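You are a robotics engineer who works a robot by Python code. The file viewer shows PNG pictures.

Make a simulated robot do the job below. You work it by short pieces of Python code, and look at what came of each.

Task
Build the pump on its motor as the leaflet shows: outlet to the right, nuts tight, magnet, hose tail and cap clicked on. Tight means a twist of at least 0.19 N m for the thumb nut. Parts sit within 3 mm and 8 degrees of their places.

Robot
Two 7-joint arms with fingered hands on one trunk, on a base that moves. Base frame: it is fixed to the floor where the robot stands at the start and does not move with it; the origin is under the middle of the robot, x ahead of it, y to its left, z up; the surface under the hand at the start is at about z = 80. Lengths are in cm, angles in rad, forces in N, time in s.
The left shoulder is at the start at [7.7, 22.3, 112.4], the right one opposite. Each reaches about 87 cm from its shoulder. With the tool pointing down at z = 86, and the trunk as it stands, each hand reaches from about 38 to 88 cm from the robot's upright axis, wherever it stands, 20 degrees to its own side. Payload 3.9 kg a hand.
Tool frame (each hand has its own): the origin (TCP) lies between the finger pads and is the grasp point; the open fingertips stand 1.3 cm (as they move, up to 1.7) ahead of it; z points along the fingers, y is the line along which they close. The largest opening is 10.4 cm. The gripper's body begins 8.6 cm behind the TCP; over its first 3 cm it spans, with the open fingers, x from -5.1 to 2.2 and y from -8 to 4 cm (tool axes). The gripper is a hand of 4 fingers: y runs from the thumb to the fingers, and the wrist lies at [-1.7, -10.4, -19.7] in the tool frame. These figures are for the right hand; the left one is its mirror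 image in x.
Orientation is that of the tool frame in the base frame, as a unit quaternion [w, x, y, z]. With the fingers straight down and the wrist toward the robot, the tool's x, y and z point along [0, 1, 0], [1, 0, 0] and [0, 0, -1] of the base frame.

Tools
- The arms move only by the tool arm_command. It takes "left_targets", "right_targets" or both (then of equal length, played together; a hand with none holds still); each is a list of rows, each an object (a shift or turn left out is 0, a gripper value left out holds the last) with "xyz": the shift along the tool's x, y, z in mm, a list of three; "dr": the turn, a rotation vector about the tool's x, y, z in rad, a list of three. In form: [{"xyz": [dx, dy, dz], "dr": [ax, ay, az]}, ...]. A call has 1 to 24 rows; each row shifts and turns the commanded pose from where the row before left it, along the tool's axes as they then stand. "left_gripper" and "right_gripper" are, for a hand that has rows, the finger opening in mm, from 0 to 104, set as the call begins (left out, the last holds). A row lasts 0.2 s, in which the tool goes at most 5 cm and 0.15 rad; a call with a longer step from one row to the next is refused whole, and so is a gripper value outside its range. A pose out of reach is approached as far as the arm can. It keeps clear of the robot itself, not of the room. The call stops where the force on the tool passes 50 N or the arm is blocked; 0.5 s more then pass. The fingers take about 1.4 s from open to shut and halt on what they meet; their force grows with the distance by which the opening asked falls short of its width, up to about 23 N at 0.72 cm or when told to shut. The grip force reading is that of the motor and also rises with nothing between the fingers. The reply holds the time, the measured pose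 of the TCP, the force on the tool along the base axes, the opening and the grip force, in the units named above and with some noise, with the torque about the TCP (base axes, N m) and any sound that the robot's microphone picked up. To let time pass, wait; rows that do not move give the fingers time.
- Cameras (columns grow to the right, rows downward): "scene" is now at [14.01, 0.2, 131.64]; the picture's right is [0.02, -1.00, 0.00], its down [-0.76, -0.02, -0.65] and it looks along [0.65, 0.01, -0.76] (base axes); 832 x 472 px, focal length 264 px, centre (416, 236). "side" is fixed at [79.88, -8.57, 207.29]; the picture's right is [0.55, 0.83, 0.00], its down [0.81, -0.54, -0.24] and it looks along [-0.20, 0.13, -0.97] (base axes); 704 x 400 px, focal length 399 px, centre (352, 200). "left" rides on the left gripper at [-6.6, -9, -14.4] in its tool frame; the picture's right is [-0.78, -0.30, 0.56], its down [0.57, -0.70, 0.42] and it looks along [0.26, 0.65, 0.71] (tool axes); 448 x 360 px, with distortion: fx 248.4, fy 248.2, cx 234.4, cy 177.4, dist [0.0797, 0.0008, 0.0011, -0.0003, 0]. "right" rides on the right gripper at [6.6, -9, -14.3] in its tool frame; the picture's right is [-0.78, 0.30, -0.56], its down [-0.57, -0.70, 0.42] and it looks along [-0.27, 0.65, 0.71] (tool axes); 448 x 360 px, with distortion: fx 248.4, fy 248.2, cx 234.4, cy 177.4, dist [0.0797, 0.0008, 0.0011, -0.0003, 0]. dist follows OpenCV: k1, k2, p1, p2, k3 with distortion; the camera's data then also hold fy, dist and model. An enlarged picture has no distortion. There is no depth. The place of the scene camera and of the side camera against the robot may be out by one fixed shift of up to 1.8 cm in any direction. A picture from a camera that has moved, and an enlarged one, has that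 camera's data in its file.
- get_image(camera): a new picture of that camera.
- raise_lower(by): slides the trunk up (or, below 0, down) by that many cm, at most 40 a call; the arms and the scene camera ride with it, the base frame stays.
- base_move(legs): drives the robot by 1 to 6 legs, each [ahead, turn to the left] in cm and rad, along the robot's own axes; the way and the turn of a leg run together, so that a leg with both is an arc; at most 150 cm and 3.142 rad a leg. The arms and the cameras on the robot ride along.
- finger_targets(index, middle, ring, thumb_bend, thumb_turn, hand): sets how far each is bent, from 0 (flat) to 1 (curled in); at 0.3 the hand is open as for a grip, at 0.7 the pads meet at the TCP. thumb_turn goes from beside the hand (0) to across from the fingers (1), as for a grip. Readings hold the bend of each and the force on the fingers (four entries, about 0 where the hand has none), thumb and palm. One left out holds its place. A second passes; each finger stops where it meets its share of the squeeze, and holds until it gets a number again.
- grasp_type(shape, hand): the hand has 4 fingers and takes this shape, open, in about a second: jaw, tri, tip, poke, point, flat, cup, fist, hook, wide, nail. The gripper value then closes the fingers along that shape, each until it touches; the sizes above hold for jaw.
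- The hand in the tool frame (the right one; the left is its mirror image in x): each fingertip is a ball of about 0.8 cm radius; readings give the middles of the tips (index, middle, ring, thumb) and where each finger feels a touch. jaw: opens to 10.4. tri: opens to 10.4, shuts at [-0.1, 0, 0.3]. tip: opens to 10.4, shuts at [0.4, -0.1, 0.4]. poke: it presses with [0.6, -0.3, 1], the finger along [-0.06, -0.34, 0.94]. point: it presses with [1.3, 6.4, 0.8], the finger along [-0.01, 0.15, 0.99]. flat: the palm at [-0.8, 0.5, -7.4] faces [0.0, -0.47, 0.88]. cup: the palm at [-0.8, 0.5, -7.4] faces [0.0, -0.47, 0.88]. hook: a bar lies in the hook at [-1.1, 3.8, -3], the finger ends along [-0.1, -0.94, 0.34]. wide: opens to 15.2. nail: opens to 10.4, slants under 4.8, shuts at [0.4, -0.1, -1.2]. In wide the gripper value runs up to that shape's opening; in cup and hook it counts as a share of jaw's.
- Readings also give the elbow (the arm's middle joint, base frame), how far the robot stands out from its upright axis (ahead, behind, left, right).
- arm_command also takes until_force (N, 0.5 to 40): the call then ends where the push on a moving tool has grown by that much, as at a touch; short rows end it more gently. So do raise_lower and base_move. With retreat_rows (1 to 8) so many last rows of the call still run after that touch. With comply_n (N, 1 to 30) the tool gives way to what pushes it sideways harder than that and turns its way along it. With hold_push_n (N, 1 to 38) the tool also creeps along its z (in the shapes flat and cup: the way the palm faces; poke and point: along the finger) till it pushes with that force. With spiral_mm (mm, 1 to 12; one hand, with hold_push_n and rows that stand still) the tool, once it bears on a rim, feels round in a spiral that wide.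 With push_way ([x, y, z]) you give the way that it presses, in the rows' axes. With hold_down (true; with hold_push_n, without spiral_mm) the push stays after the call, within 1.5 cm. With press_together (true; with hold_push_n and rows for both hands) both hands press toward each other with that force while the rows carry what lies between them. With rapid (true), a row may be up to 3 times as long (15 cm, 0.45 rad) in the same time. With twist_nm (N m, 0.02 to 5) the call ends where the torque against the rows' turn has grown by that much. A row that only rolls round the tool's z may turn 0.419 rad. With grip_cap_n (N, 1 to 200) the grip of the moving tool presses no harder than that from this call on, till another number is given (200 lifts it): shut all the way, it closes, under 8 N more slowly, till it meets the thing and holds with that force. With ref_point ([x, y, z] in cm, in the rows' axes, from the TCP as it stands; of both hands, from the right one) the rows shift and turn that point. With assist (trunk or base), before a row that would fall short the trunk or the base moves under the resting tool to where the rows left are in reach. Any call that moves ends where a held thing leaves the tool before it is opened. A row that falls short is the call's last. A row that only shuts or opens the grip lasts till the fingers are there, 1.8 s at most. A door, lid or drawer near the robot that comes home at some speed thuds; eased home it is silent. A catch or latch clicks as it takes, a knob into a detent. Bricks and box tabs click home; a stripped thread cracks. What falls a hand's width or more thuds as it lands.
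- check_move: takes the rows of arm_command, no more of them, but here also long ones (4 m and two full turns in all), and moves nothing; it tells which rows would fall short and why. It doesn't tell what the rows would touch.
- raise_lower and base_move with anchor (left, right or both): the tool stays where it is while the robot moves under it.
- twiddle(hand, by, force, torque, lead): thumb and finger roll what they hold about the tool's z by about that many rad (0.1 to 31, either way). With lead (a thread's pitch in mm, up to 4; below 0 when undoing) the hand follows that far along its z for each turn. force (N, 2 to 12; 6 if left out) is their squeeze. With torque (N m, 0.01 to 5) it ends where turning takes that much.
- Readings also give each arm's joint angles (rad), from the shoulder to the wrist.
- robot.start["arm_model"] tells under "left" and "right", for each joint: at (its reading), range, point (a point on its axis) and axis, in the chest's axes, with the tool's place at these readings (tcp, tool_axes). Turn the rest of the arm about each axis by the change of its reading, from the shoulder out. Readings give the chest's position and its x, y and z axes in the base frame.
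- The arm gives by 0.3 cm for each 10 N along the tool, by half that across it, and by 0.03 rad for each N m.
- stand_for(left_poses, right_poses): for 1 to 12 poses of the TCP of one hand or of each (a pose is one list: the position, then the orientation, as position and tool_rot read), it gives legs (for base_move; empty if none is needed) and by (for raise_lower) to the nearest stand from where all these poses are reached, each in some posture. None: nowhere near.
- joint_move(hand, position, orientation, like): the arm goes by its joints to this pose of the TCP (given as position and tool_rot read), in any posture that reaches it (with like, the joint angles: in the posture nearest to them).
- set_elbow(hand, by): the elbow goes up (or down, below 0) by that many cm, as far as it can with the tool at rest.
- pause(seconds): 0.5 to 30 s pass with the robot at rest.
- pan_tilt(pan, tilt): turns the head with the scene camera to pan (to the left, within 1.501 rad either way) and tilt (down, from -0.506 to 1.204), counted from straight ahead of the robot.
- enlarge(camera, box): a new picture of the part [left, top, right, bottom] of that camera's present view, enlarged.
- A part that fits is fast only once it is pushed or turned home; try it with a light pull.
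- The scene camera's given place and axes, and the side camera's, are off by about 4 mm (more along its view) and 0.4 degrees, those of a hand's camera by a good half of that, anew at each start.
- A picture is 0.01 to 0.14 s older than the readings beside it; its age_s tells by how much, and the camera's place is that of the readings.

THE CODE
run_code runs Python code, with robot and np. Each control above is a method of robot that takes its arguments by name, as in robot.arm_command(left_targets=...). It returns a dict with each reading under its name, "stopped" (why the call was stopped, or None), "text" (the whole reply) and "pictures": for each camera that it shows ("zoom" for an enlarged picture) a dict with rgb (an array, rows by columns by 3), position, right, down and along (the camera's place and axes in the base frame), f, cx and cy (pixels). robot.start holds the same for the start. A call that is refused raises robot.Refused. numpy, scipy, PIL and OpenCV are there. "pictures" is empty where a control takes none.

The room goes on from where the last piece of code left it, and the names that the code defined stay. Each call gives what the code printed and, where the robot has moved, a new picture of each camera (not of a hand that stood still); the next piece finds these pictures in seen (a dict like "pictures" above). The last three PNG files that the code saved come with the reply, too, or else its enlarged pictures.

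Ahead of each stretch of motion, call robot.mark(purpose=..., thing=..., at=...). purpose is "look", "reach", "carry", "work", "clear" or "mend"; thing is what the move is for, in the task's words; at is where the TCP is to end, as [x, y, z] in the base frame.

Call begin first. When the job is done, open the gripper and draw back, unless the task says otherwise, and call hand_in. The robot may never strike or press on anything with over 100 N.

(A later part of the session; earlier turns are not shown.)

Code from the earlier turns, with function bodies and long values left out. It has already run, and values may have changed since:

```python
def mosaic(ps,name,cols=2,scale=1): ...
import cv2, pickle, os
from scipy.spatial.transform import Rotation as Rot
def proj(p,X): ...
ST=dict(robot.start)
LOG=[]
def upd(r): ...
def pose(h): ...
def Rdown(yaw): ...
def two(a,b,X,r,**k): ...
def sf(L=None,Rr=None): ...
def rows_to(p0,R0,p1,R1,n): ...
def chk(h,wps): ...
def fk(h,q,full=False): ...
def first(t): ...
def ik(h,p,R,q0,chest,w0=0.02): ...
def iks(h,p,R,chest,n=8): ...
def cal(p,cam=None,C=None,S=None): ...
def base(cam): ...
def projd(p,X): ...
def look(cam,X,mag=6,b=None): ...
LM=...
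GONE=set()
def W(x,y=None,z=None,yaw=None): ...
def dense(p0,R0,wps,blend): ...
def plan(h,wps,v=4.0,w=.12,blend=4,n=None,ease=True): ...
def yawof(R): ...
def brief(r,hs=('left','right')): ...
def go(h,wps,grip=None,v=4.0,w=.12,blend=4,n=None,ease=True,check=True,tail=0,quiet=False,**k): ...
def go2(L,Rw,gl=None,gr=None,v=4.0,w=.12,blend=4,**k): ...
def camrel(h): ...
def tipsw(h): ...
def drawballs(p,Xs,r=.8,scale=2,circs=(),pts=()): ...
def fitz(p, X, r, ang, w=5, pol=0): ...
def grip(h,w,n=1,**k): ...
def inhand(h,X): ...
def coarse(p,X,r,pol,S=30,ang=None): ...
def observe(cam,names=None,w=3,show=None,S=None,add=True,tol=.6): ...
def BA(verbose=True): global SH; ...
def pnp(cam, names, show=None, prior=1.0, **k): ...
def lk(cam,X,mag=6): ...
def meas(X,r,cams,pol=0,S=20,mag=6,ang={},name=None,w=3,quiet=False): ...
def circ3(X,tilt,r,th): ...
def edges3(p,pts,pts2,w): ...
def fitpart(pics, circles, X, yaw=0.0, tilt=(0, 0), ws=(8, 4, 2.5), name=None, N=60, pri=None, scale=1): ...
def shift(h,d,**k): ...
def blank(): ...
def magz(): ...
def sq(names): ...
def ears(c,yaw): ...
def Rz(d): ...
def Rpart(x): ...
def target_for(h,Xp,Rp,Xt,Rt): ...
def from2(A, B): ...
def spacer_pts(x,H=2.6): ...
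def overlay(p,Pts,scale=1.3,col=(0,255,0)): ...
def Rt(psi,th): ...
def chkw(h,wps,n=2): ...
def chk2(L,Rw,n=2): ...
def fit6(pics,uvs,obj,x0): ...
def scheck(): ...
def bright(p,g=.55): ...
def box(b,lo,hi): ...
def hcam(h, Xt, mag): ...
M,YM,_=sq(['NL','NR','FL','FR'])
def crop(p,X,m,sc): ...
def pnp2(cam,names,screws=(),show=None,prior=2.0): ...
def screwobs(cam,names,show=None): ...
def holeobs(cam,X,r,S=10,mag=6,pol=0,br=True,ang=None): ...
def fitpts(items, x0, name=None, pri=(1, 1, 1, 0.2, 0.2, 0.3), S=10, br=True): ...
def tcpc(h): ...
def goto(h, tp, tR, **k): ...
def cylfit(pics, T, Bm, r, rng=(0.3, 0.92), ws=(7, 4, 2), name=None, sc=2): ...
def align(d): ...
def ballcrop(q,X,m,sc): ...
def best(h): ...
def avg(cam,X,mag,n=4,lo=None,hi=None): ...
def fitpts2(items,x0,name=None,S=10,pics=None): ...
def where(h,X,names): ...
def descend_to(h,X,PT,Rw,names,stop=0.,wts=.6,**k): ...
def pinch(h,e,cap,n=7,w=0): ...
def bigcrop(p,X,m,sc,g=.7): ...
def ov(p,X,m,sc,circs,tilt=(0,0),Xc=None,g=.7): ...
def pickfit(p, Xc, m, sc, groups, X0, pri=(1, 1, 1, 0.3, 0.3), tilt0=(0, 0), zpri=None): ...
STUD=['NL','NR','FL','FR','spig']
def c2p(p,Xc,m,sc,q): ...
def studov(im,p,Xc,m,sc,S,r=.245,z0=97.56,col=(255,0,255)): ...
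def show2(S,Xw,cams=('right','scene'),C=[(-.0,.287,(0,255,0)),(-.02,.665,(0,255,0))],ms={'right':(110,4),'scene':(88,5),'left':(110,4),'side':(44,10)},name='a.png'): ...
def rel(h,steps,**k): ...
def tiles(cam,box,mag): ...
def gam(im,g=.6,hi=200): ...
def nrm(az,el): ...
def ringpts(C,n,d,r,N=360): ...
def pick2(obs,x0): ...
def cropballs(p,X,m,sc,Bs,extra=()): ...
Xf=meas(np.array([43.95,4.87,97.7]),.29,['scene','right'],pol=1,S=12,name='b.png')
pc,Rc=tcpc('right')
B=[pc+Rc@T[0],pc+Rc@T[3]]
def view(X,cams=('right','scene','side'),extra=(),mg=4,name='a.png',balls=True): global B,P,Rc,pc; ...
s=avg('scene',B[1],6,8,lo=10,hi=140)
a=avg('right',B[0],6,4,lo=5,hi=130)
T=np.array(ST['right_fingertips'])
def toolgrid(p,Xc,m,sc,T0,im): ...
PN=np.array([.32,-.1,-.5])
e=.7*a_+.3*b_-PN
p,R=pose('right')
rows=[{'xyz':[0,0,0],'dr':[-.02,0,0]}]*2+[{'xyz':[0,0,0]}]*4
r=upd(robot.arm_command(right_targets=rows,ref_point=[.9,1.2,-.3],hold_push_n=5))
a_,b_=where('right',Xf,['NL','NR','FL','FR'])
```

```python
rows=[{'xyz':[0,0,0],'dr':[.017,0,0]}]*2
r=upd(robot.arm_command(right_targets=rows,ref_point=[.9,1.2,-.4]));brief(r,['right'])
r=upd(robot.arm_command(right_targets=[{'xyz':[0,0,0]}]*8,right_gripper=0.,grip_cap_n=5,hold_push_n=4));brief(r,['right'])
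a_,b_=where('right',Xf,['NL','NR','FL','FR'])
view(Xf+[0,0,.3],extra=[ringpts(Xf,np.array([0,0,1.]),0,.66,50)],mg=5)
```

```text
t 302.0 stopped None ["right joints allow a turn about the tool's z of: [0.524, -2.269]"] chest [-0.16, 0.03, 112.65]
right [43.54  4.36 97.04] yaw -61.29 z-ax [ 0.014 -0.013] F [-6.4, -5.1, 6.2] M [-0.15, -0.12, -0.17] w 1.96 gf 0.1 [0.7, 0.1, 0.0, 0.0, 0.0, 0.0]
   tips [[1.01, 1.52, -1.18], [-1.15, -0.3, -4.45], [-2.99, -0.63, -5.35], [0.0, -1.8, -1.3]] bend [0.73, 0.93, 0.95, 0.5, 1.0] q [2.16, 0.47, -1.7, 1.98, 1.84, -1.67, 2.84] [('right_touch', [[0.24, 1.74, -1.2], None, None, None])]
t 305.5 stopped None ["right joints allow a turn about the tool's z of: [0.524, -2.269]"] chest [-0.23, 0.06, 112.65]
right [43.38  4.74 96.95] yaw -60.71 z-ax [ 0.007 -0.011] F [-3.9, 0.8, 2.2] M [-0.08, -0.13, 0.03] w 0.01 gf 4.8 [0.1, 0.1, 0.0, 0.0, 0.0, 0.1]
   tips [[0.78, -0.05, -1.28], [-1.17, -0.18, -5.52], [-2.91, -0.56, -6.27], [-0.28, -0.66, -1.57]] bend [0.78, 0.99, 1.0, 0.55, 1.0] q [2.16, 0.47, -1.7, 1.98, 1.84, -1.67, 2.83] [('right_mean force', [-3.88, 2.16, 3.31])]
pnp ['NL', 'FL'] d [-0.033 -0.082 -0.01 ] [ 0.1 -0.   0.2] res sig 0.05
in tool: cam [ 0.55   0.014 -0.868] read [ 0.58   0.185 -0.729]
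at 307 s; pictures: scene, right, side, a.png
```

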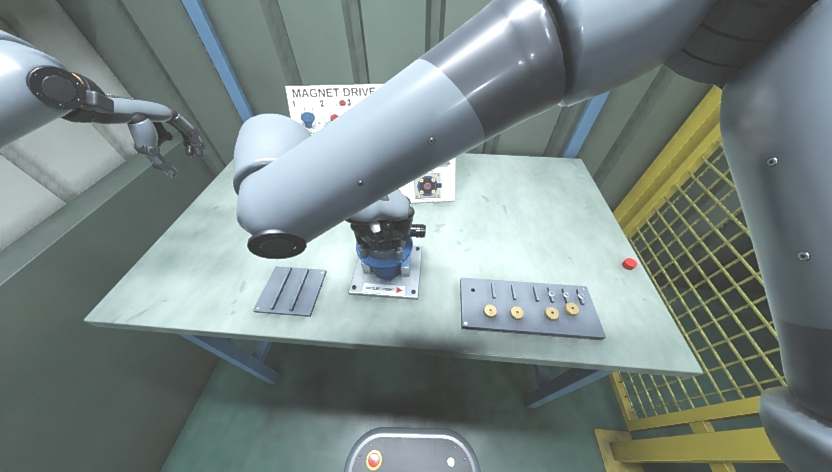

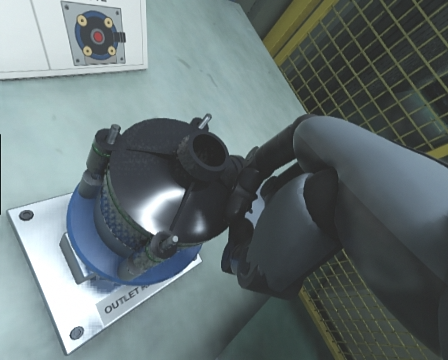

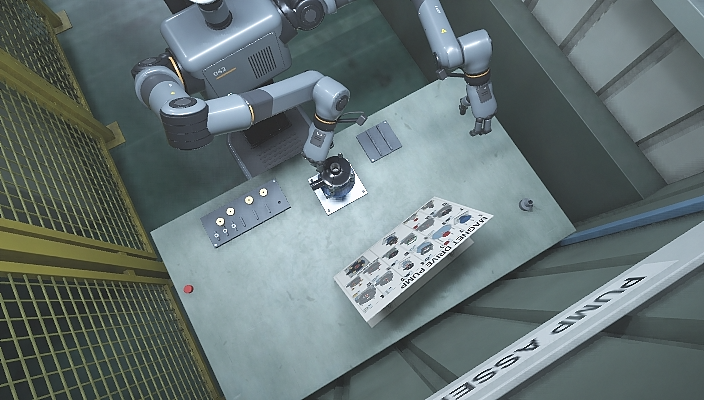

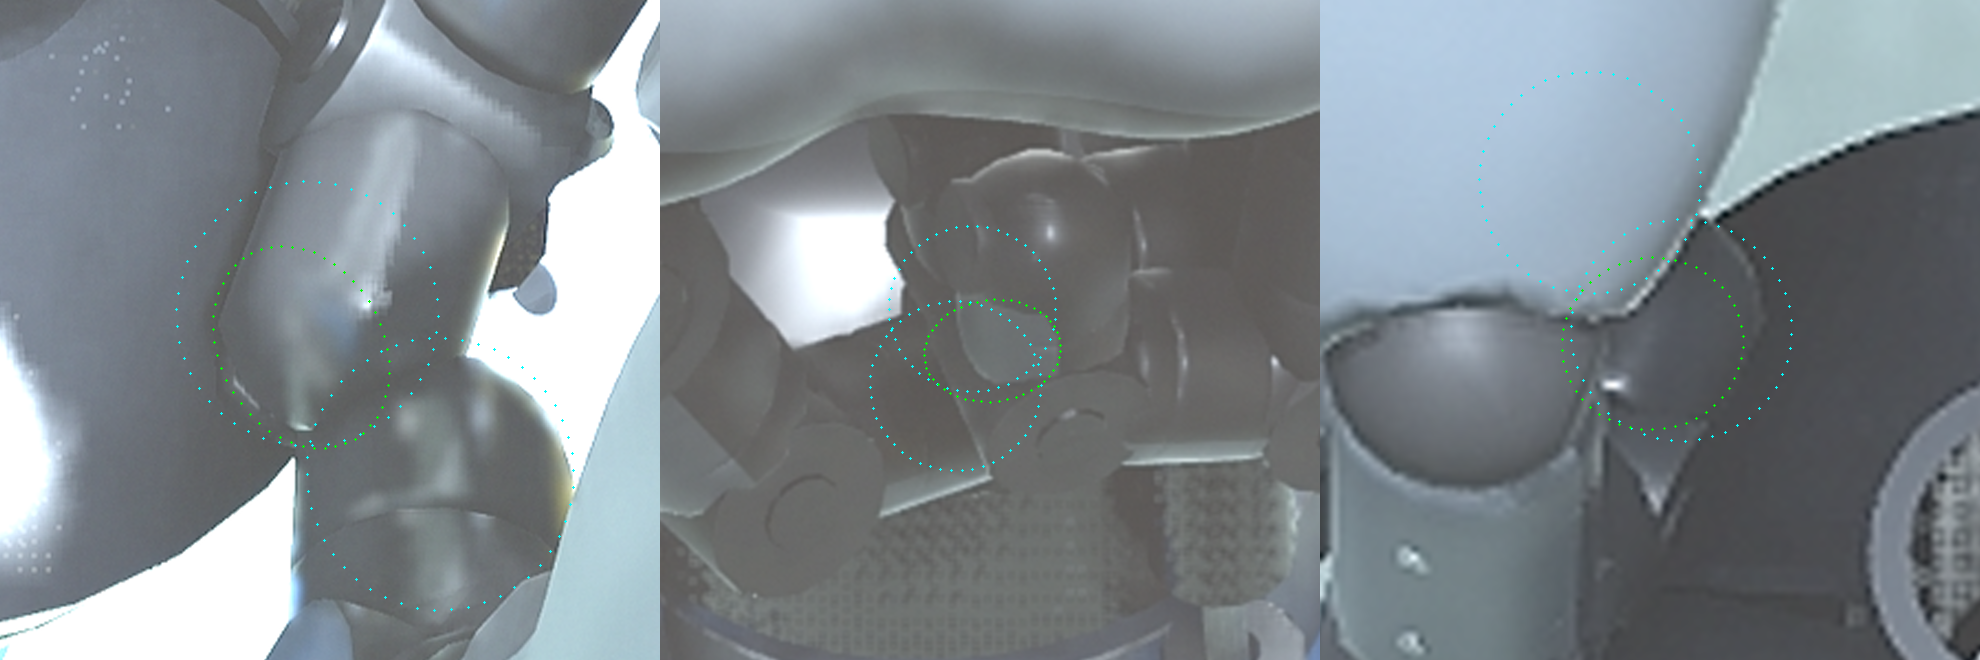

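```python
print([l for l in r['text'].split('\n') if 'heard' in l])
r=rel('right',[[0,0,.5],[0,0,1.0],[-.2,0,1.4],[-.3,0,1.2],[-.2,0,.6]],grip=12)
A=lk('scene',M+[0,0,-8],3);B_=lk('side',M+[0,0,-6],4);C_=lk('right',M+[-2,0,-6],1.8)
mosaic([gam(A['rgb'],.7,220),gam(B_['rgb'],.7,220),cv2.resize(gam(C_['rgb'],.7,180),None,fx=2,fy=2)],'a.png',2)
```

```text
[]
t 308.0 stopped None ["right joints allow a turn about the tool's z of: [0.698, -5.585]"] chest [0.03, 0.12, 112.58]
right [ 42.89   4.57 101.47] yaw -60.70 z-ax [ 0.003 -0.012] F [0.4, -0.1, -0.1] M [0.0, 0.01, 0.01] w 1.1 gf 0.0 [0.0, 0.0, 0.0, 0.0, 0.0, 0.1]
   tips [[0.81, 1.27, -1.2], [-1.09, -0.44, -4.52], [-3.07, -0.73, -5.38], [0.03, -1.5, -1.22]] bend [0.74, 0.93, 0.95, 0.5, 1.0] q [2.27, 0.52, -1.68, 1.98, 1.95, -1.68, 2.77] []
at 308 s; pictures: scene, right, side, a.png
```

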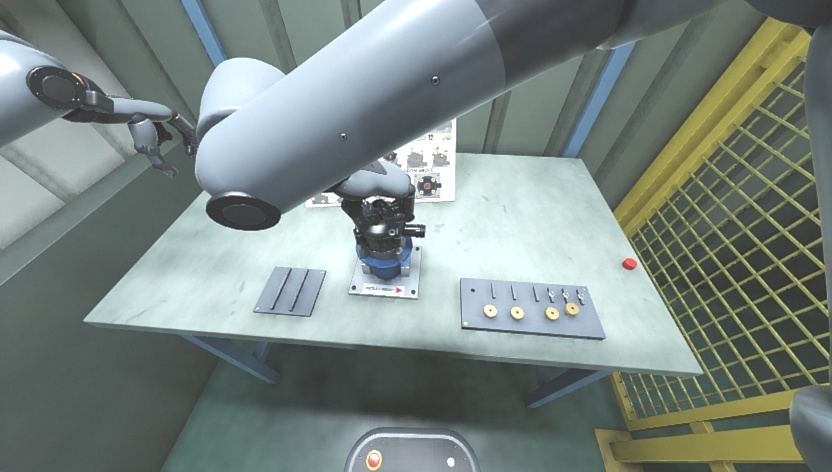

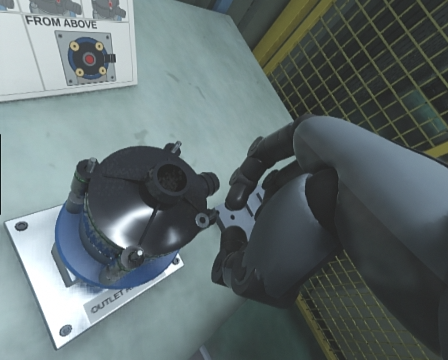

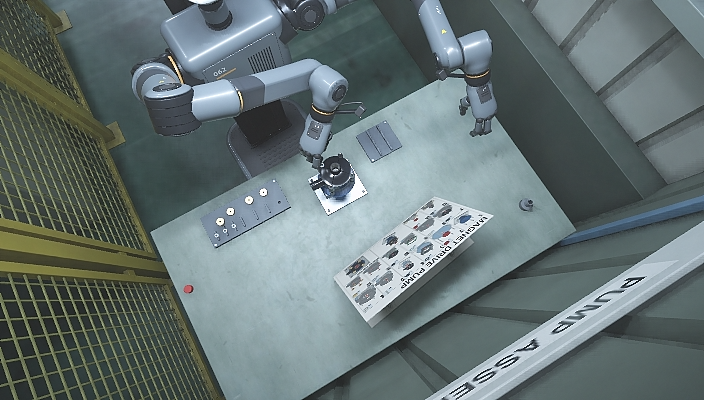

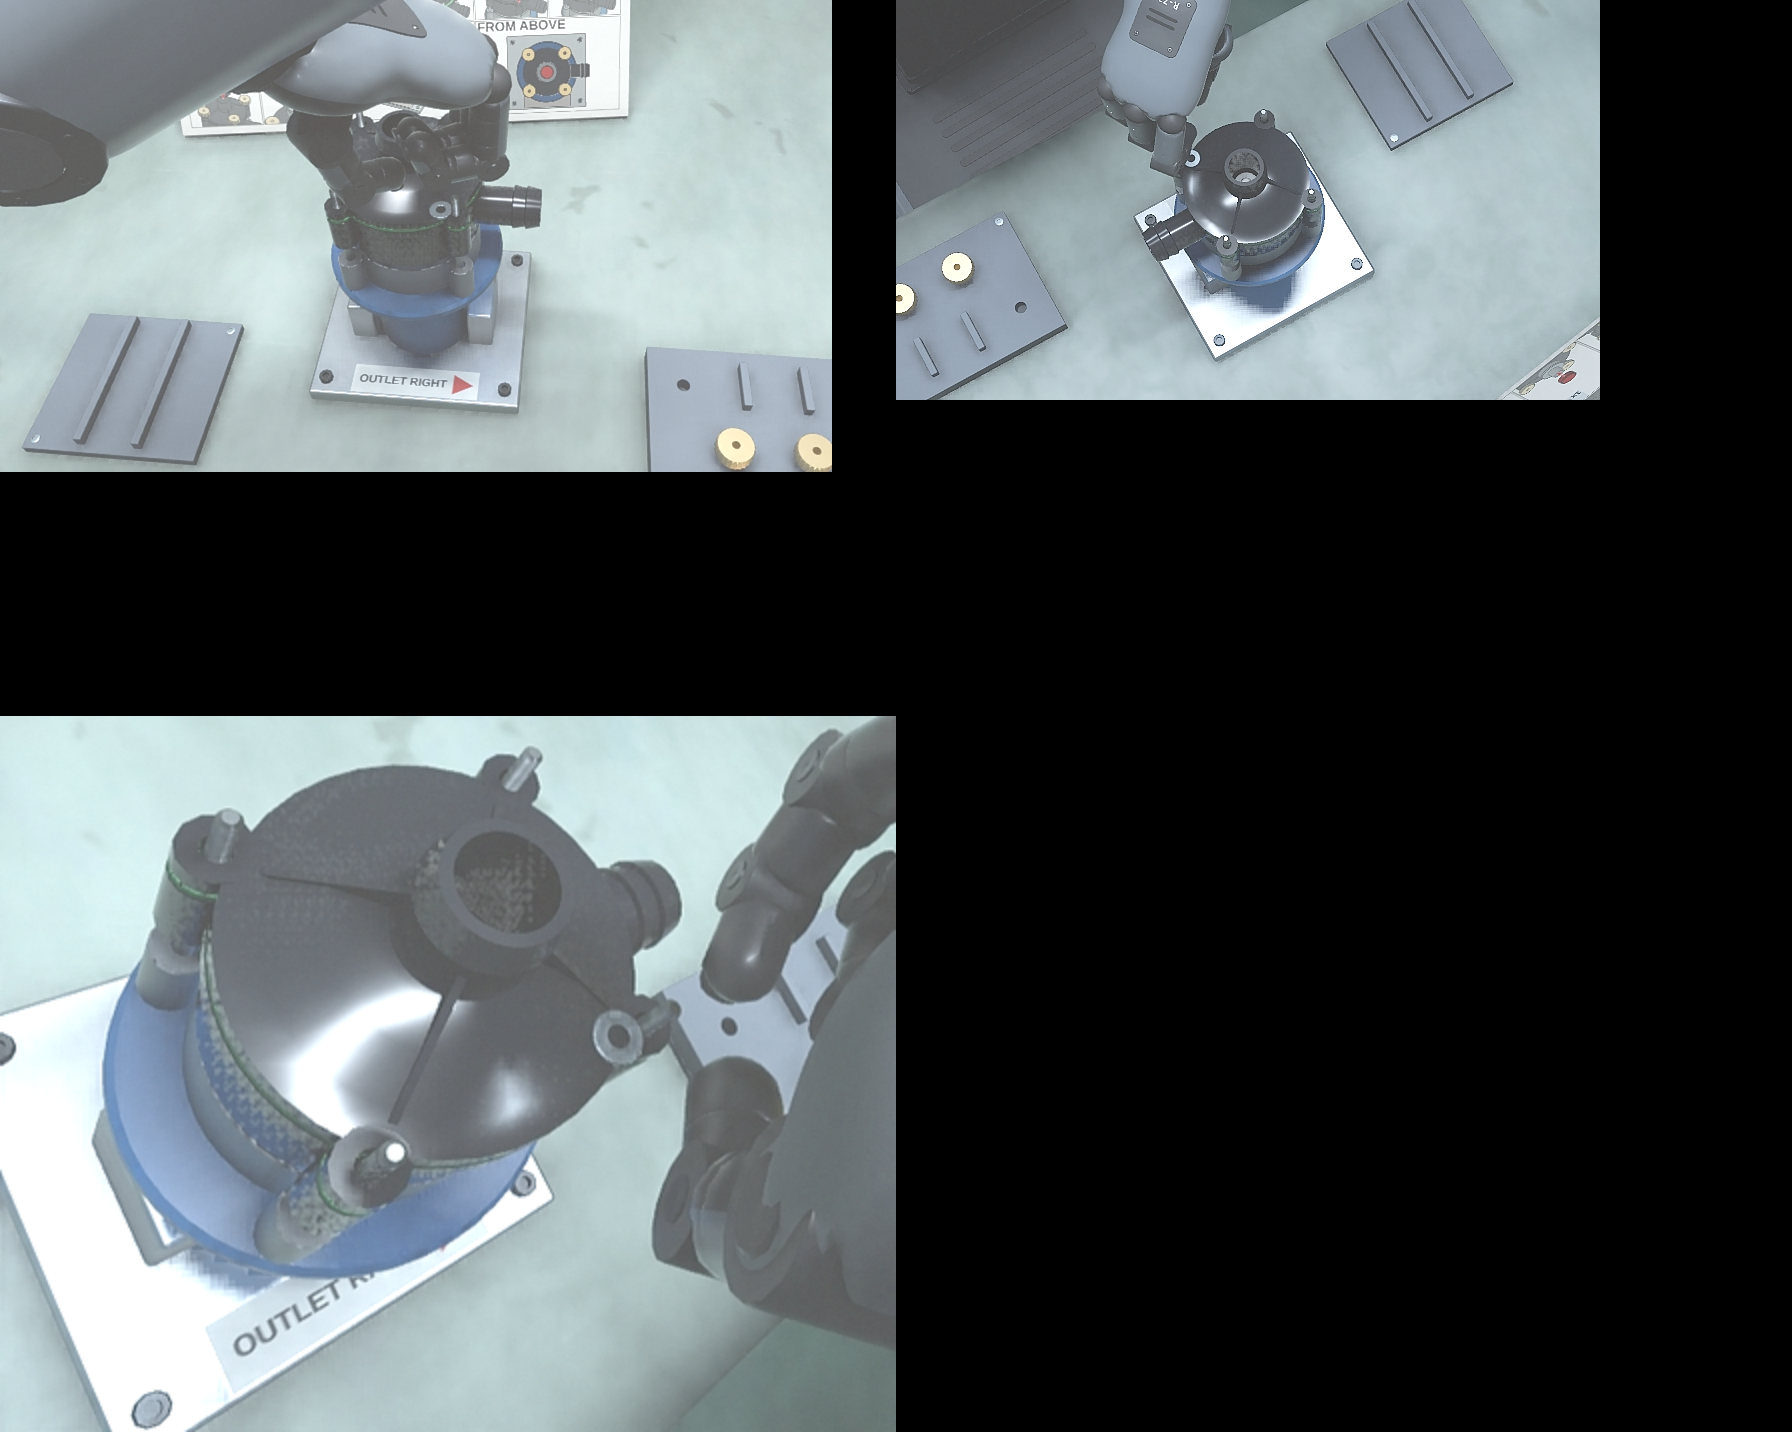

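```python
GONE.add('fw')
pnp2('scene',STUD);pnp2('right',['NL','NR','FL','FR'])
X=np.array([44.15,4.2,97.7])
s=avg('scene',X,6,6,lo=15,hi=170);a=avg('right',X,6,3,lo=5,hi=130)
Xf=meas(X,.29,['scene','right'],pol=1,S=22)
x=fitpart([s,a],[(0,0,0,.29),(0,0,-.04,.665)],Xf,ws=(5,3,2))
print(Xf,'rad',np.linalg.norm((Xf-M)[:2]),'ang',np.degrees(np.arctan2(*(Xf-M)[1::-1]))%360,Xf-LM['NR'][0])
C=[(-.0,.287,(0,255,0)),(-.02,.665,(0,255,0))]
mosaic([ov(s,x[:3],90,5,C,x[3:5]),ov(a,x[:3],150,3,C,x[3:5])],'a.png',2)
```

```text
pnp [] d [0. 0. 0.] [0. 0. 0.] res sig None
pnp ['NL'] d [ 0.072 -0.098  0.053] [0.2 0.2 0. ] res sig 0.03
   scene [44.269  3.685 97.7  ] r 0.284 rms 0.15 n 72
   right [44.281  3.696 97.7  ] r 0.295 rms 0.10 n 72
  -> [44.281  3.687 97.686] gap [0. 0.]
fit X [44.283  3.683 97.702] tilt deg [ 0.58 -0.25] yaw -11.62 inl 130/160 sd [0.   0.01 0.01 1.1  0.94 1.91]
[44.281  3.687 97.686] rad 4.277000563073406 ang 213.75141131418047 [ 0.115  0.859 -1.248]
at 308 s; pictures: a.png
```

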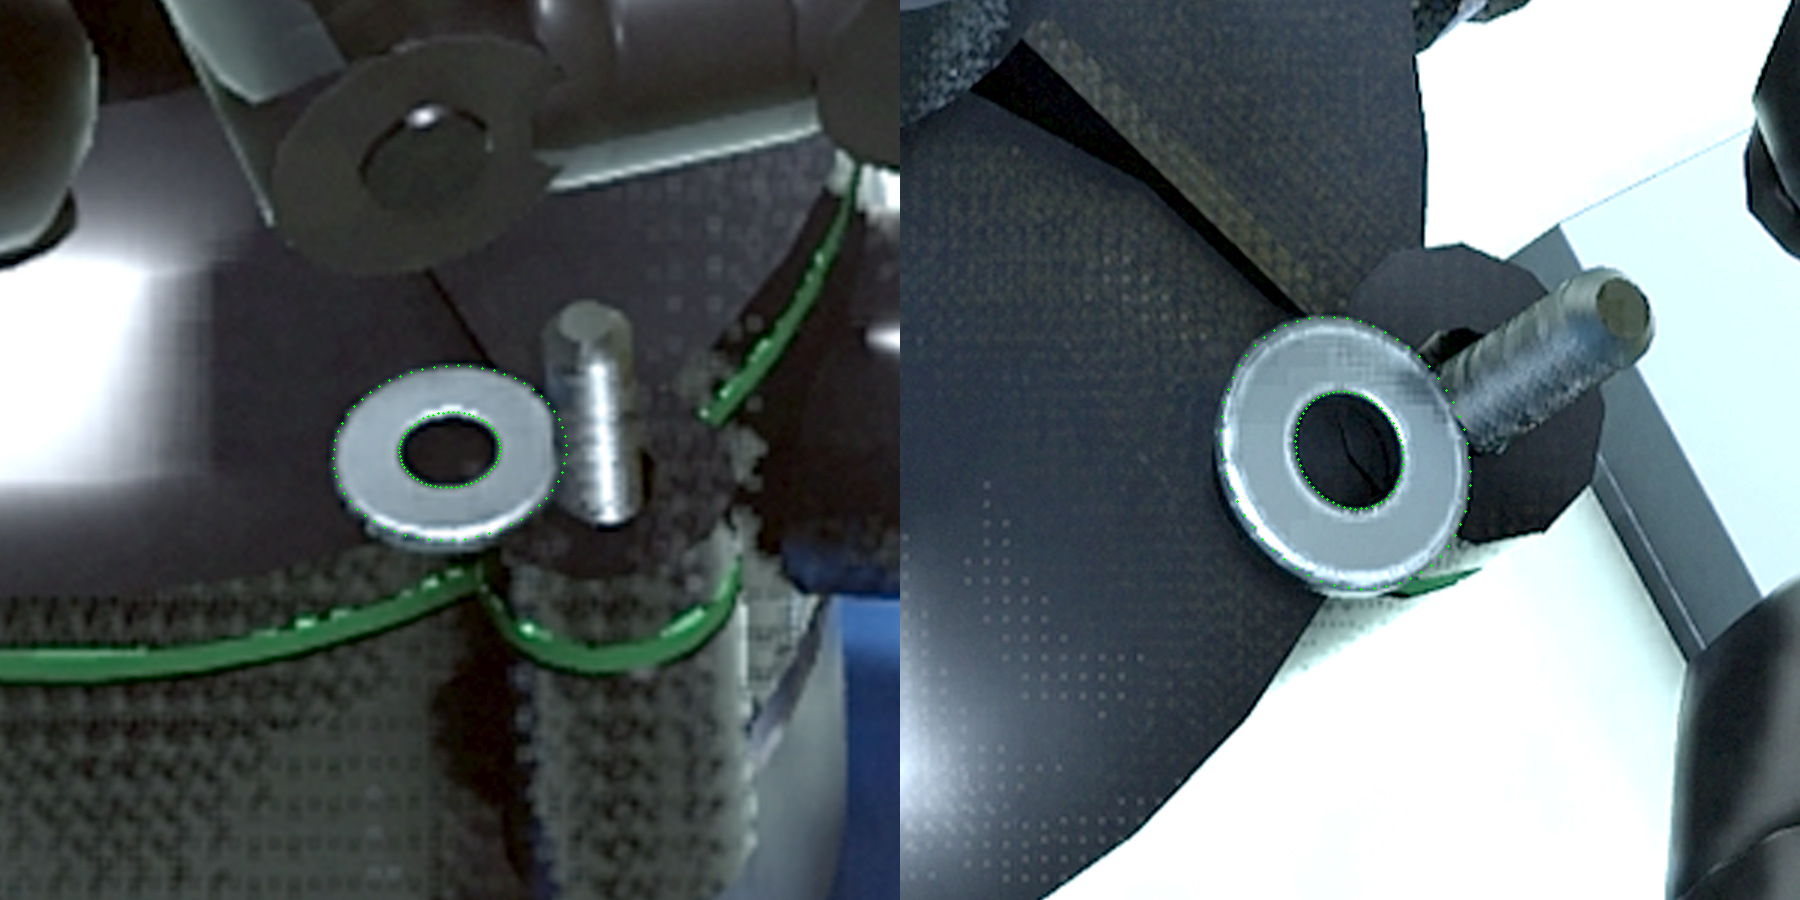

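```python
for i,L in enumerate(LOG):
    for h in('left','right'):
        t=L.get(h+'_touch')
        if not t or h+'_fingertips' not in L: continue
        T=np.array(L[h+'_fingertips']);F=L[h+'_finger forces'];s_=''
        for k,fi in((0,0),(1,1),(2,2),(3,4)):
            if t[k] is not None:
                d=np.array(t[k])-T[k];s_+=' | %s F%.1f r%.2f %s'%('imrt'[k],F[fi],np.linalg.norm(d),d.round(2).tolist())
        print(i,L.get('clock'),h[0],'w%.2f'%L[h+'_grip_width'],'D%.2f'%np.linalg.norm(T[0]-T[3]),s_)
blank()
```

```text
i F8.4 r0.48 [0.14, -0.46, -0.02] | m F6.8 r0.47 [-0.23, -0.36, -0.19] | t F13.7 r0.51 [-0.01, 0.51, 0.04]
12 24.8 l w3.50 D4.93  | i F8.3 r0.56 [0.23, -0.51, -0.02] | m F6.7 r0.51 [-0.34, -0.38, -0.06] | t F13.7 r0.56 [-0.03, 0.56, 0.06]
13 25.7 l w3.50 D4.93  | i F8.2 r0.59 [0.25, -0.53, 0.1] | m F6.8 r0.41 [-0.19, -0.36, -0.06] | t F13.7 r0.58 [-0.13, 0.57, 0.02]
14 29.4 l w3.50 D4.93  | i F8.4 r0.56 [0.23, -0.51, 0.04] | m F6.7 r0.47 [-0.28, -0.38, -0.01] | t F13.7 r0.52 [0.03, 0.51, 0.1]
15 30.0 l w3.50 D4.93  | i F8.4 r0.53 [0.18, -0.5, -0.04] | m F6.9 r0.49 [-0.25, -0.42, -0.05] | t F13.8 r0.63 [0.05, 0.62, 0.09]
16 32.1 l w3.50 D5.04  | i F8.5 r0.50 [0.27, -0.42, 0.05] | m F7.1 r0.57 [-0.22, -0.52, -0.05] | r F0.4 r7.41 [-0.6, -6.13, -4.12] | t F14.3 r0.73 [-0.27, 0.67, 0.11]
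20 39.0 l w2.21 D3.86  | i F3.6 r0.98 [-0.37, 0.06, 0.91]
25 47.9 l w9.99 D11.53  | m F5.7 r0.47 [-0.11, -0.46, -0.01] | t F5.4 r0.74 [-0.2, 0.66, -0.28]
26 49.2 l w8.02 D9.56  | i F6.0 r0.60 [0.27, -0.53, 0.03] | m F1.6 r0.65 [-0.18, -0.61, 0.12] | t F7.5 r0.74 [-0.03, 0.72, -0.16]
31 62.8 r w1.85 D3.58  | i F11.8 r0.47 [0.06, -0.47, 0.02] | m F10.4 r0.47 [0.14, -0.45, 0.05] | t F22.0 r0.47 [-0.02, 0.46, -0.07]
32 67.3 r w1.86 D3.58  | i F12.3 r0.36 [0.07, -0.35, -0.02] | m F9.5 r0.67 [0.2, -0.63, 0.08] | t F21.7 r0.56 [0.0, 0.53, -0.17]
33 72.6 r w1.86 D3.69  | i F12.4 r0.50 [0.07, -0.48, -0.1] | m F10.5 r0.51 [0.07, -0.5, -0.02] | t F21.8 r0.68 [0.01, 0.68, -0.06]
34 73.9 r w1.86 D3.69  | i F12.4 r0.53 [0.06, -0.53, -0.02] | m F10.4 r0.50 [0.2, -0.45, 0.06] | t F21.7 r0.55 [0.0, 0.54, -0.12]
35 78.4 r w1.79 D3.64  | i F13.6 r0.53 [0.02, -0.53, 0.02] | m F11.5 r0.40 [0.03, -0.39, 0.06] | t F22.9 r0.49 [0.11, 0.47, -0.09]
40 90.5 r w8.77 D10.54  | m F0.8 r0.63 [0.04, -0.63, 0.05] | t F0.6 r1.61 [0.17, 1.13, -1.14]
41 91.4 r w8.39 D9.81  | i F11.3 r0.68 [-0.09, -0.67, 0.04] | m F10.9 r0.48 [-0.04, -0.47, 0.07] | t F21.7 r1.29 [0.05, 0.54, -1.17]
42 92.9 r w8.41 D9.66  | i F11.1 r0.41 [-0.06, -0.4, -0.07] | m F11.1 r0.44 [0.11, -0.42, 0.05] | t F21.5 r1.56 [0.18, 0.56, -1.45]
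43 97.3 r w8.41 D9.66  | i F10.5 r0.44 [-0.05, -0.4, -0.17] | m F11.3 r0.50 [0.04, -0.5, 0.05] | t F21.1 r1.40 [0.08, 0.51, -1.3]
44 99.0 r w8.39 D9.66  | i F10.7 r0.51 [0.03, -0.5, -0.11] | m F10.5 r0.43 [0.05, -0.42, 0.1] | t F20.4 r1.43 [0.15, 0.62, -1.28]
45 103.5 r w8.40 D9.63  | i F10.7 r0.59 [-0.12, -0.56, -0.16] | m F10.8 r0.46 [0.1, -0.45, 0.04] | t F20.5 r1.44 [0.23, 0.54, -1.32]
46 108.7 r w9.57 D11.82  | r F1.0 r4.65 [-0.33, 3.91, 2.5]
49 128.6 l w0.76 D2.49  | i F5.8 r0.60 [0.43, -0.42, 0.03] | m F6.5 r0.62 [-0.43, -0.4, 0.21] | t F11.3 r0.50 [0.03, 0.5, -0.05]
50 131.7 l w0.78 D2.49  | i F5.9 r0.60 [0.41, -0.44, -0.02] | m F7.0 r0.58 [-0.45, -0.37, 0.02] | t F11.2 r0.53 [0.0, 0.53, -0.04]
51 133.5 l w0.74 D2.49  | i F6.1 r0.58 [0.38, -0.43, 0.06] | m F6.6 r0.47 [-0.31, -0.35, -0.06] | t F11.0 r0.54 [0.02, 0.54, -0.06]
52 134.4 l w0.74 D2.49  | i F6.0 r0.50 [0.36, -0.35, -0.01] | m F6.5 r0.46 [-0.29, -0.35, 0.03] | t F11.0 r0.53 [0.07, 0.52, -0.06]
53 144.6 l w0.74 D2.49  | i F6.2 r0.58 [0.4, -0.42, -0.04] | m F6.7 r0.50 [-0.35, -0.35, -0.02] | t F11.0 r0.59 [0.01, 0.59, -0.03]
54 146.1 l w0.80 D2.68  | i F6.7 r0.59 [0.46, -0.37, 0.06] | m F6.3 r0.53 [-0.4, -0.34, 0.07] | t F10.9 r0.59 [0.03, 0.59, 0.0]
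55 147.9 l w0.82 D2.41  | i F6.6 r0.58 [0.47, -0.33, 0.09] | m F7.2 r0.63 [-0.44, -0.45, -0.02] | t F11.5 r0.55 [0.13, 0.53, -0.02]
55 147.9 r w0.56 D1.91  | i F7.9 r0.46 [-0.12, -0.44, -0.09] | t F7.5 r0.73 [0.34, 0.65, 0.0]
56 151.4 l w0.83 D2.52  | i F6.1 r0.55 [0.32, -0.45, 0.02] | m F7.0 r0.63 [-0.42, -0.47, 0.03] | t F11.2 r0.53 [0.03, 0.53, 0.0]
56 151.4 r w0.55 D1.91  | i F7.8 r0.53 [-0.26, -0.45, -0.09] | t F7.9 r0.61 [0.27, 0.55, -0.04]
57 152.6 l w0.83 D2.52  | i F6.1 r0.54 [0.38, -0.38, 0.04] | m F7.2 r0.61 [-0.42, -0.44, 0.03] | t F11.5 r0.62 [0.0, 0.62, 0.02]
57 152.6 r w0.55 D1.78  | i F8.0 r0.46 [-0.12, -0.43, -0.11] | t F8.1 r0.53 [0.24, 0.46, 0.13]
58 155.1 l w0.83 D2.52  | i F6.1 r0.62 [0.39, -0.46, 0.15] | m F7.4 r0.68 [-0.54, -0.42, -0.02] | t F11.3 r0.56 [-0.08, 0.55, -0.01]
58 155.1 r w0.44 D2.00  | i F8.3 r0.57 [-0.15, -0.55, -0.07] | t F8.4 r0.65 [0.18, 0.62, -0.03]
59 156.6 l w0.79 D2.55  | i F5.5 r0.64 [0.38, -0.51, -0.08] | m F7.5 r0.61 [-0.47, -0.39, -0.02] | t F11.0 r0.48 [-0.01, 0.48, -0.04]
60 159.8 l w0.79 D2.55  | i F5.3 r0.66 [0.41, -0.51, 0.03] | m F7.6 r0.65 [-0.44, -0.48, 0.04] | t F11.0 r0.63 [-0.08, 0.62, -0.02]
61 161.3 l w0.74 D2.61  | i F5.2 r0.53 [0.25, -0.47, 0.03] | m F7.8 r0.56 [-0.43, -0.36, 0.04] | t F10.8 r0.63 [0.0, 0.63, 0.01]
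62 163.6 l w0.74 D2.61  | i F5.4 r0.58 [0.34, -0.47, -0.04] | m F7.9 r0.56 [-0.35, -0.43, 0.05] | t F10.9 r0.69 [-0.01, 0.69, -0.07]
62 163.6 r w1.54 D2.81  | i F4.5 r0.56 [-0.2, -0.52, -0.03] | t F4.5 r0.50 [0.14, 0.48, 0.01]
63 167.0 l w0.71 D2.55  | i F5.5 r0.60 [0.41, -0.43, -0.09] | m F8.1 r0.65 [-0.4, -0.51, -0.07] | t F11.3 r0.62 [-0.06, 0.6, 0.14]
63 167.0 r w1.65 D2.81  | i F4.7 r0.51 [-0.17, -0.45, -0.17] | t F4.5 r0.68 [0.25, 0.63, 0.03]
64 168.1 l w0.71 D2.55  | i F5.6 r0.63 [0.44, -0.45, 0.0] | m F8.1 r0.63 [-0.44, -0.45, 0.06] | t F11.2 r0.56 [-0.01, 0.53, 0.17]
64 168.1 r w1.65 D2.81  | i F4.5 r0.49 [-0.18, -0.43, -0.14] | t F4.5 r0.70 [0.16, 0.68, 0.07]
65 170.8 l w0.72 D2.60  | i F6.1 r0.61 [0.42, -0.44, -0.01] | m F7.4 r0.62 [-0.44, -0.44, 0.03] | t F11.4 r0.63 [0.1, 0.61, 0.13]
65 170.8 r w1.59 D2.84  | i F4.4 r0.56 [-0.15, -0.53, -0.07] | t F4.4 r0.64 [0.23, 0.58, 0.13]
66 172.3 l w0.72 D2.60  | i F6.0 r0.55 [0.29, -0.47, -0.04] | m F7.4 r0.62 [-0.42, -0.46, 0.01] | t F11.3 r0.67 [0.1, 0.66, 0.08]
66 172.3 r w2.92 D4.25  | i F0.5 r2.34 [0.13, 1.87, -1.4] | t F0.4 r2.00 [-0.03, -1.58, -1.22]
67 176.4 l w0.68 D2.67  | i F5.6 r0.62 [0.4, -0.48, 0.01] | m F8.3 r0.62 [-0.42, -0.45, 0.01] | t F10.8 r0.54 [0.02, 0.54, 0.05]
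68 177.7 l w0.68 D2.67  | i F5.6 r0.62 [0.4, -0.48, 0.0] | m F8.3 r0.72 [-0.45, -0.56, -0.01] | t F10.9 r0.60 [0.06, 0.6, -0.04]
71 190.9 r w1.03 D2.78  | i F6.4 r0.54 [-0.24, -0.48, 0.02] | t F6.3 r0.66 [0.23, 0.62, -0.06]
72 194.9 r w1.03 D2.78  | i F6.4 r0.54 [-0.3, -0.45, 0.02] | t F6.4 r0.59 [0.27, 0.52, -0.02]
73 200.9 r w1.12 D2.78  | i F6.5 r0.45 [-0.19, -0.41, 0.01] | t F6.5 r0.55 [0.19, 0.51, -0.09]
74 206.2 r w1.04 D2.63  | i F6.3 r0.55 [-0.28, -0.47, -0.01] | t F6.6 r0.53 [0.17, 0.5, -0.04]
78 220.5 l w8.29 D9.86  | i F3.5 r0.56 [0.11, -0.53, -0.15] | m F3.4 r0.51 [-0.03, -0.5, -0.07] | t F6.7 r0.69 [0.15, 0.67, -0.06]
79 223.9 l w8.33 D9.86  | i F3.3 r0.49 [0.09, -0.48, -0.08] | m F3.4 r0.54 [-0.16, -0.52, 0.01] | t F6.5 r0.59 [0.15, 0.55, -0.14]
80 225.1 l w8.34 D9.92  | i F3.5 r0.59 [0.17, -0.56, -0.06] | m F2.9 r0.63 [-0.17, -0.61, 0.03] | t F6.2 r0.68 [0.06, 0.67, 0.07]
81 226.8 l w8.33 D9.92  | i F3.5 r0.69 [0.11, -0.66, -0.15] | m F3.2 r0.66 [-0.15, -0.64, 0.02] | t F6.5 r0.67 [0.08, 0.65, -0.13]
82 229.8 l w8.34 D9.92  | i F3.4 r0.67 [0.08, -0.66, -0.04] | m F3.3 r0.66 [-0.11, -0.65, 0.03] | t F6.4 r0.68 [0.1, 0.67, -0.07]
87 241.0 r w1.99 D3.84  | i F6.1 r0.51 [-0.31, -0.4, -0.08] | m F4.9 r0.61 [0.27, -0.53, -0.12] | t F10.8 r0.56 [-0.11, 0.55, 0.01]
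88 245.1 r w1.99 D3.84  | i F6.2 r0.50 [-0.34, -0.36, -0.07] | m F5.3 r0.61 [0.29, -0.54, -0.05] | t F10.6 r0.62 [-0.06, 0.62, 0.05]
89 246.2 r w1.99 D3.84  | i F6.2 r0.55 [-0.3, -0.45, -0.1] | m F5.1 r0.54 [0.25, -0.46, -0.12] | t F10.7 r0.56 [-0.11, 0.55, -0.01]
97 264.0 r w0.31 D2.38  | i F6.9 r0.46 [-0.17, -0.41, -0.13] | t F6.8 r0.63 [0.18, 0.6, 0.06]
98 267.4 r w0.44 D2.48  | i F7.4 r0.59 [-0.23, -0.52, -0.17] | t F7.3 r0.67 [0.21, 0.63, 0.09]
99 268.3 r w0.44 D2.48  | i F7.3 r0.57 [-0.13, -0.54, -0.11] | t F7.3 r0.69 [0.25, 0.64, 0.06]
100 269.8 r w0.43 D1.70  | i F3.6 r0.57 [-0.12, -0.56, 0.0] | t F3.1 r0.78 [0.52, 0.57, 0.14]
105 287.2 r w0.00 D1.17  | i F7.7 r0.39 [0.02, -0.39, 0.02]
111 301.4 r w2.03 D3.44  | i F0.7 r0.74 [-0.73, 0.14, 0.04]
112 302.0 r w1.96 D3.47  | i F0.7 r0.80 [-0.77, 0.22, -0.02]
at 308 s; pictures: z.png
```

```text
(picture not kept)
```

```python
LM['fw']=[Xf.copy(),.29,1];GONE.discard('fw')
NM=['NL','NR','FL','FR','fw']
R3=Rdown(-55.5)@Rot.from_rotvec([-.015,0,0]).as_matrix()
PNc=np.array([.32,-.2,-.72])   # washer top in the camera-derived tool frame at contact
pnp2('right',NM);pc,Rc=tcpc('right');p,R=pose('right');print(pc-p)
tp=Xf-R3@PNc-(pc-p)
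robot.mark(purpose='mend',thing='steel washer',at=tp.tolist())
r=go('right',[W(tp+[0,0,2.6],R3),W(tp+[0,0,1.55],R3)],grip=16,v=.9,blend=.5,tail=1)
a_,b_=where('right',Xf,NM)
view(Xf+[0,0,.8],extra=[ringpts(Xf,np.array([0,0,1.]),0,.66,50)],mg=4.5)
```

```text
pnp ['NL', 'fw'] d [ 0.071 -0.098  0.056] [0.1 0.2 0.1] res sig 0.06
[ 0.085 -0.118 -0.081]
t 309.6 stopped None ["right joints allow a turn about the tool's z of: [0.698, -2.094]"] chest [0.05, 0.11, 112.58]
right [44.08  3.57 98.45] yaw -55.70 z-ax [ 0.012 -0.013] F [-0.1, -0.8, -0.2] M [-0.02, 0.03, 0.0] w 1.46 gf 0.0 [0.1, 0.1, 0.0, 0.0, 0.0, 0.1]
   tips [[0.84, 1.56, -1.18], [-1.09, -0.44, -4.52], [-3.07, -0.73, -5.38], [0.04, -1.75, -1.32]] bend [0.73, 0.93, 0.95, 0.5, 1.0] q [2.23, 0.53, -1.74, 2.04, 1.83, -1.61, 2.74] []
pnp ['NL', 'fw'] d [-0.019 -0.033  0.113] [-1.2  0.5  1. ] res sig 0.85
in tool: cam [ 0.273 -0.182  0.751] read [0.23  0.004 0.765]
at 310 s; pictures: scene, right, side, a.png
```

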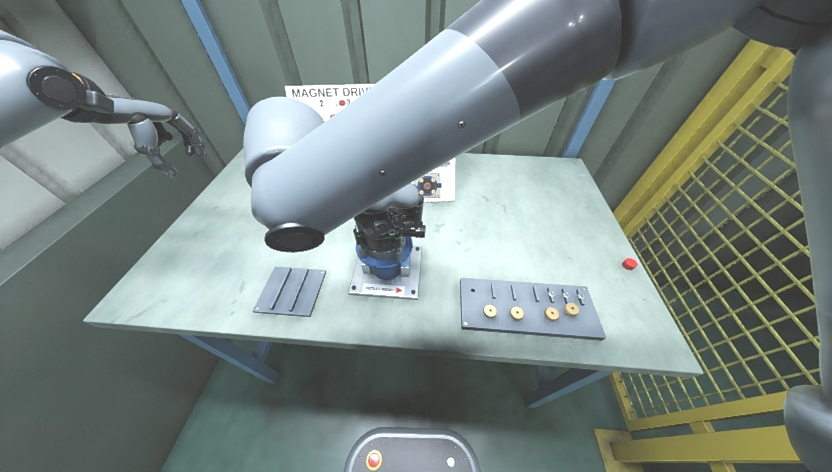

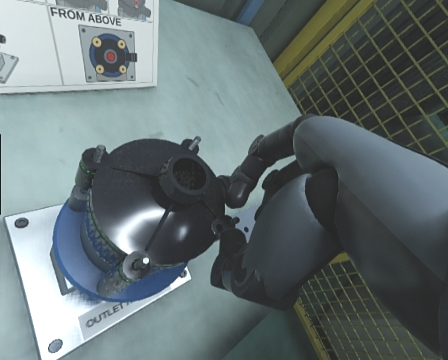

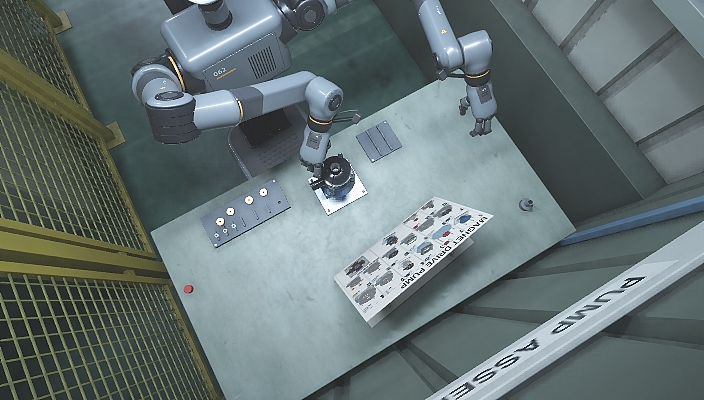

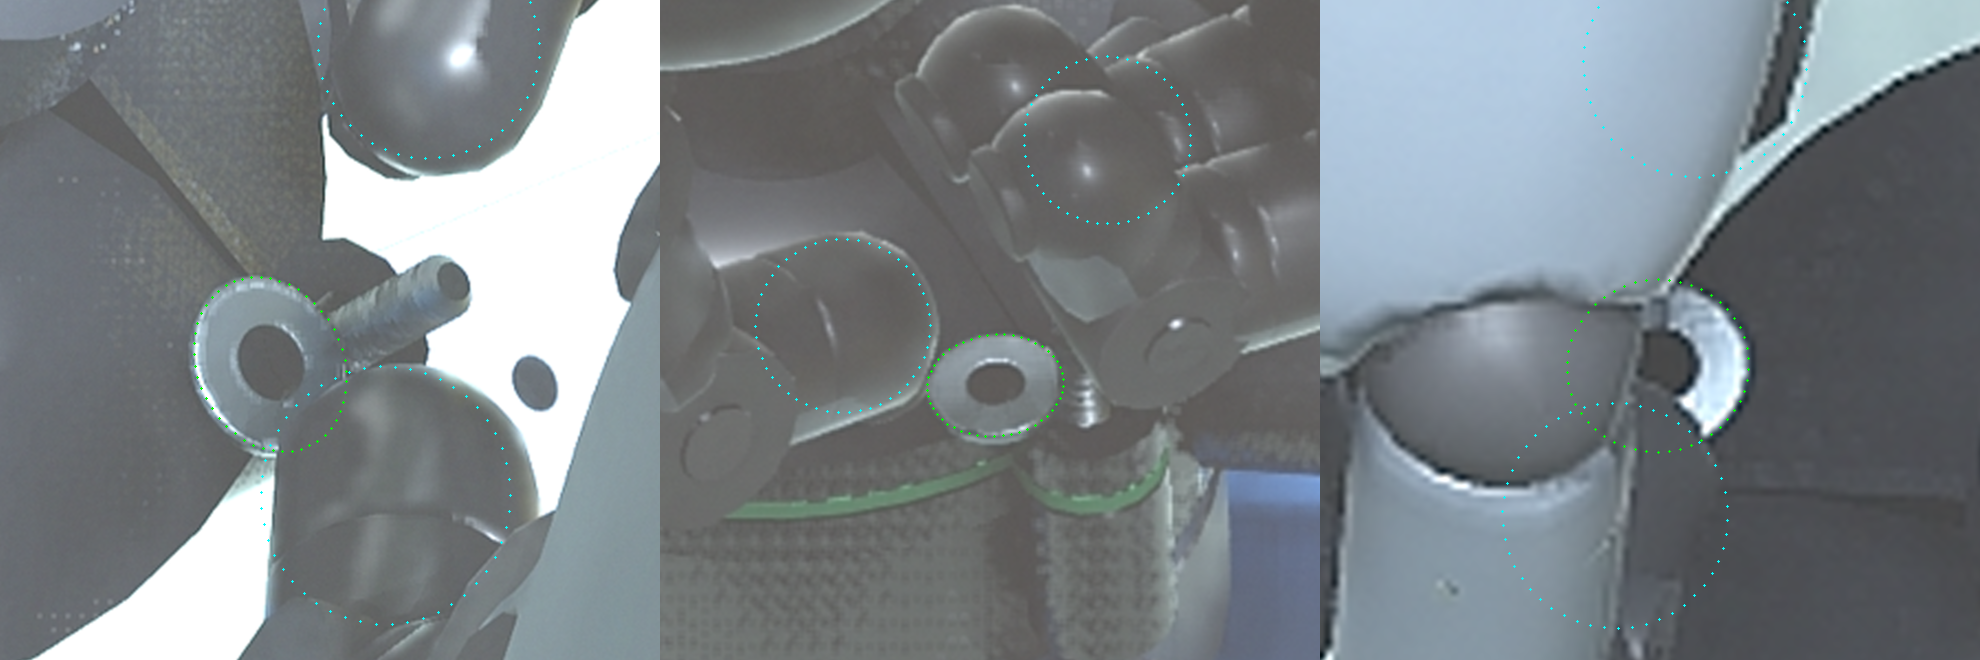

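```python
rows=[{'xyz':[-.4,.1,3.]}]+[{'xyz':[0,0,3.]}]*2+[{'xyz':[0,0,1.5]}]*6
r=upd(robot.arm_command(right_targets=rows,until_force=2.5));brief(r,['right'])
a_,b_=where('right',Xf,NM)
view(Xf+[0,0,.3],extra=[ringpts(Xf,np.array([0,0,1.]),0,.66,50)],mg=5)
```

```text
t 311.8 stopped None ["right joints allow a turn about the tool's z of: [0.698, -2.094]"] chest [-0.01, 0.13, 112.59]
right [44.08  3.35 96.97] yaw -55.56 z-ax [ 0.016 -0.01 ] F [-0.8, 0.4, 4.3] M [0.05, -0.04, 0.0] w 1.57 gf 0.1 [0.1, 0.0, 0.0, 0.1, 0.5, 0.1]
   tips [[0.84, 1.56, -1.18], [-1.09, -0.44, -4.52], [-3.07, -0.73, -5.38], [0.02, -1.61, -1.39]] bend [0.73, 0.93, 0.95, 0.5, 1.0] q [2.21, 0.52, -1.76, 2.05, 1.8, -1.59, 2.76] [('right_touch', [None, None, None, [0.56, -1.21, -0.44]])]
pnp ['NL', 'FL', 'fw'] d [-0.017 -0.138  0.014] [-0.9  5.1 -2.7] res sig 2.42
in tool: cam [ 0.373 -0.207 -0.724] read [ 0.362 -0.152 -0.716]
at 312 s; pictures: scene, right, side, a.png
```

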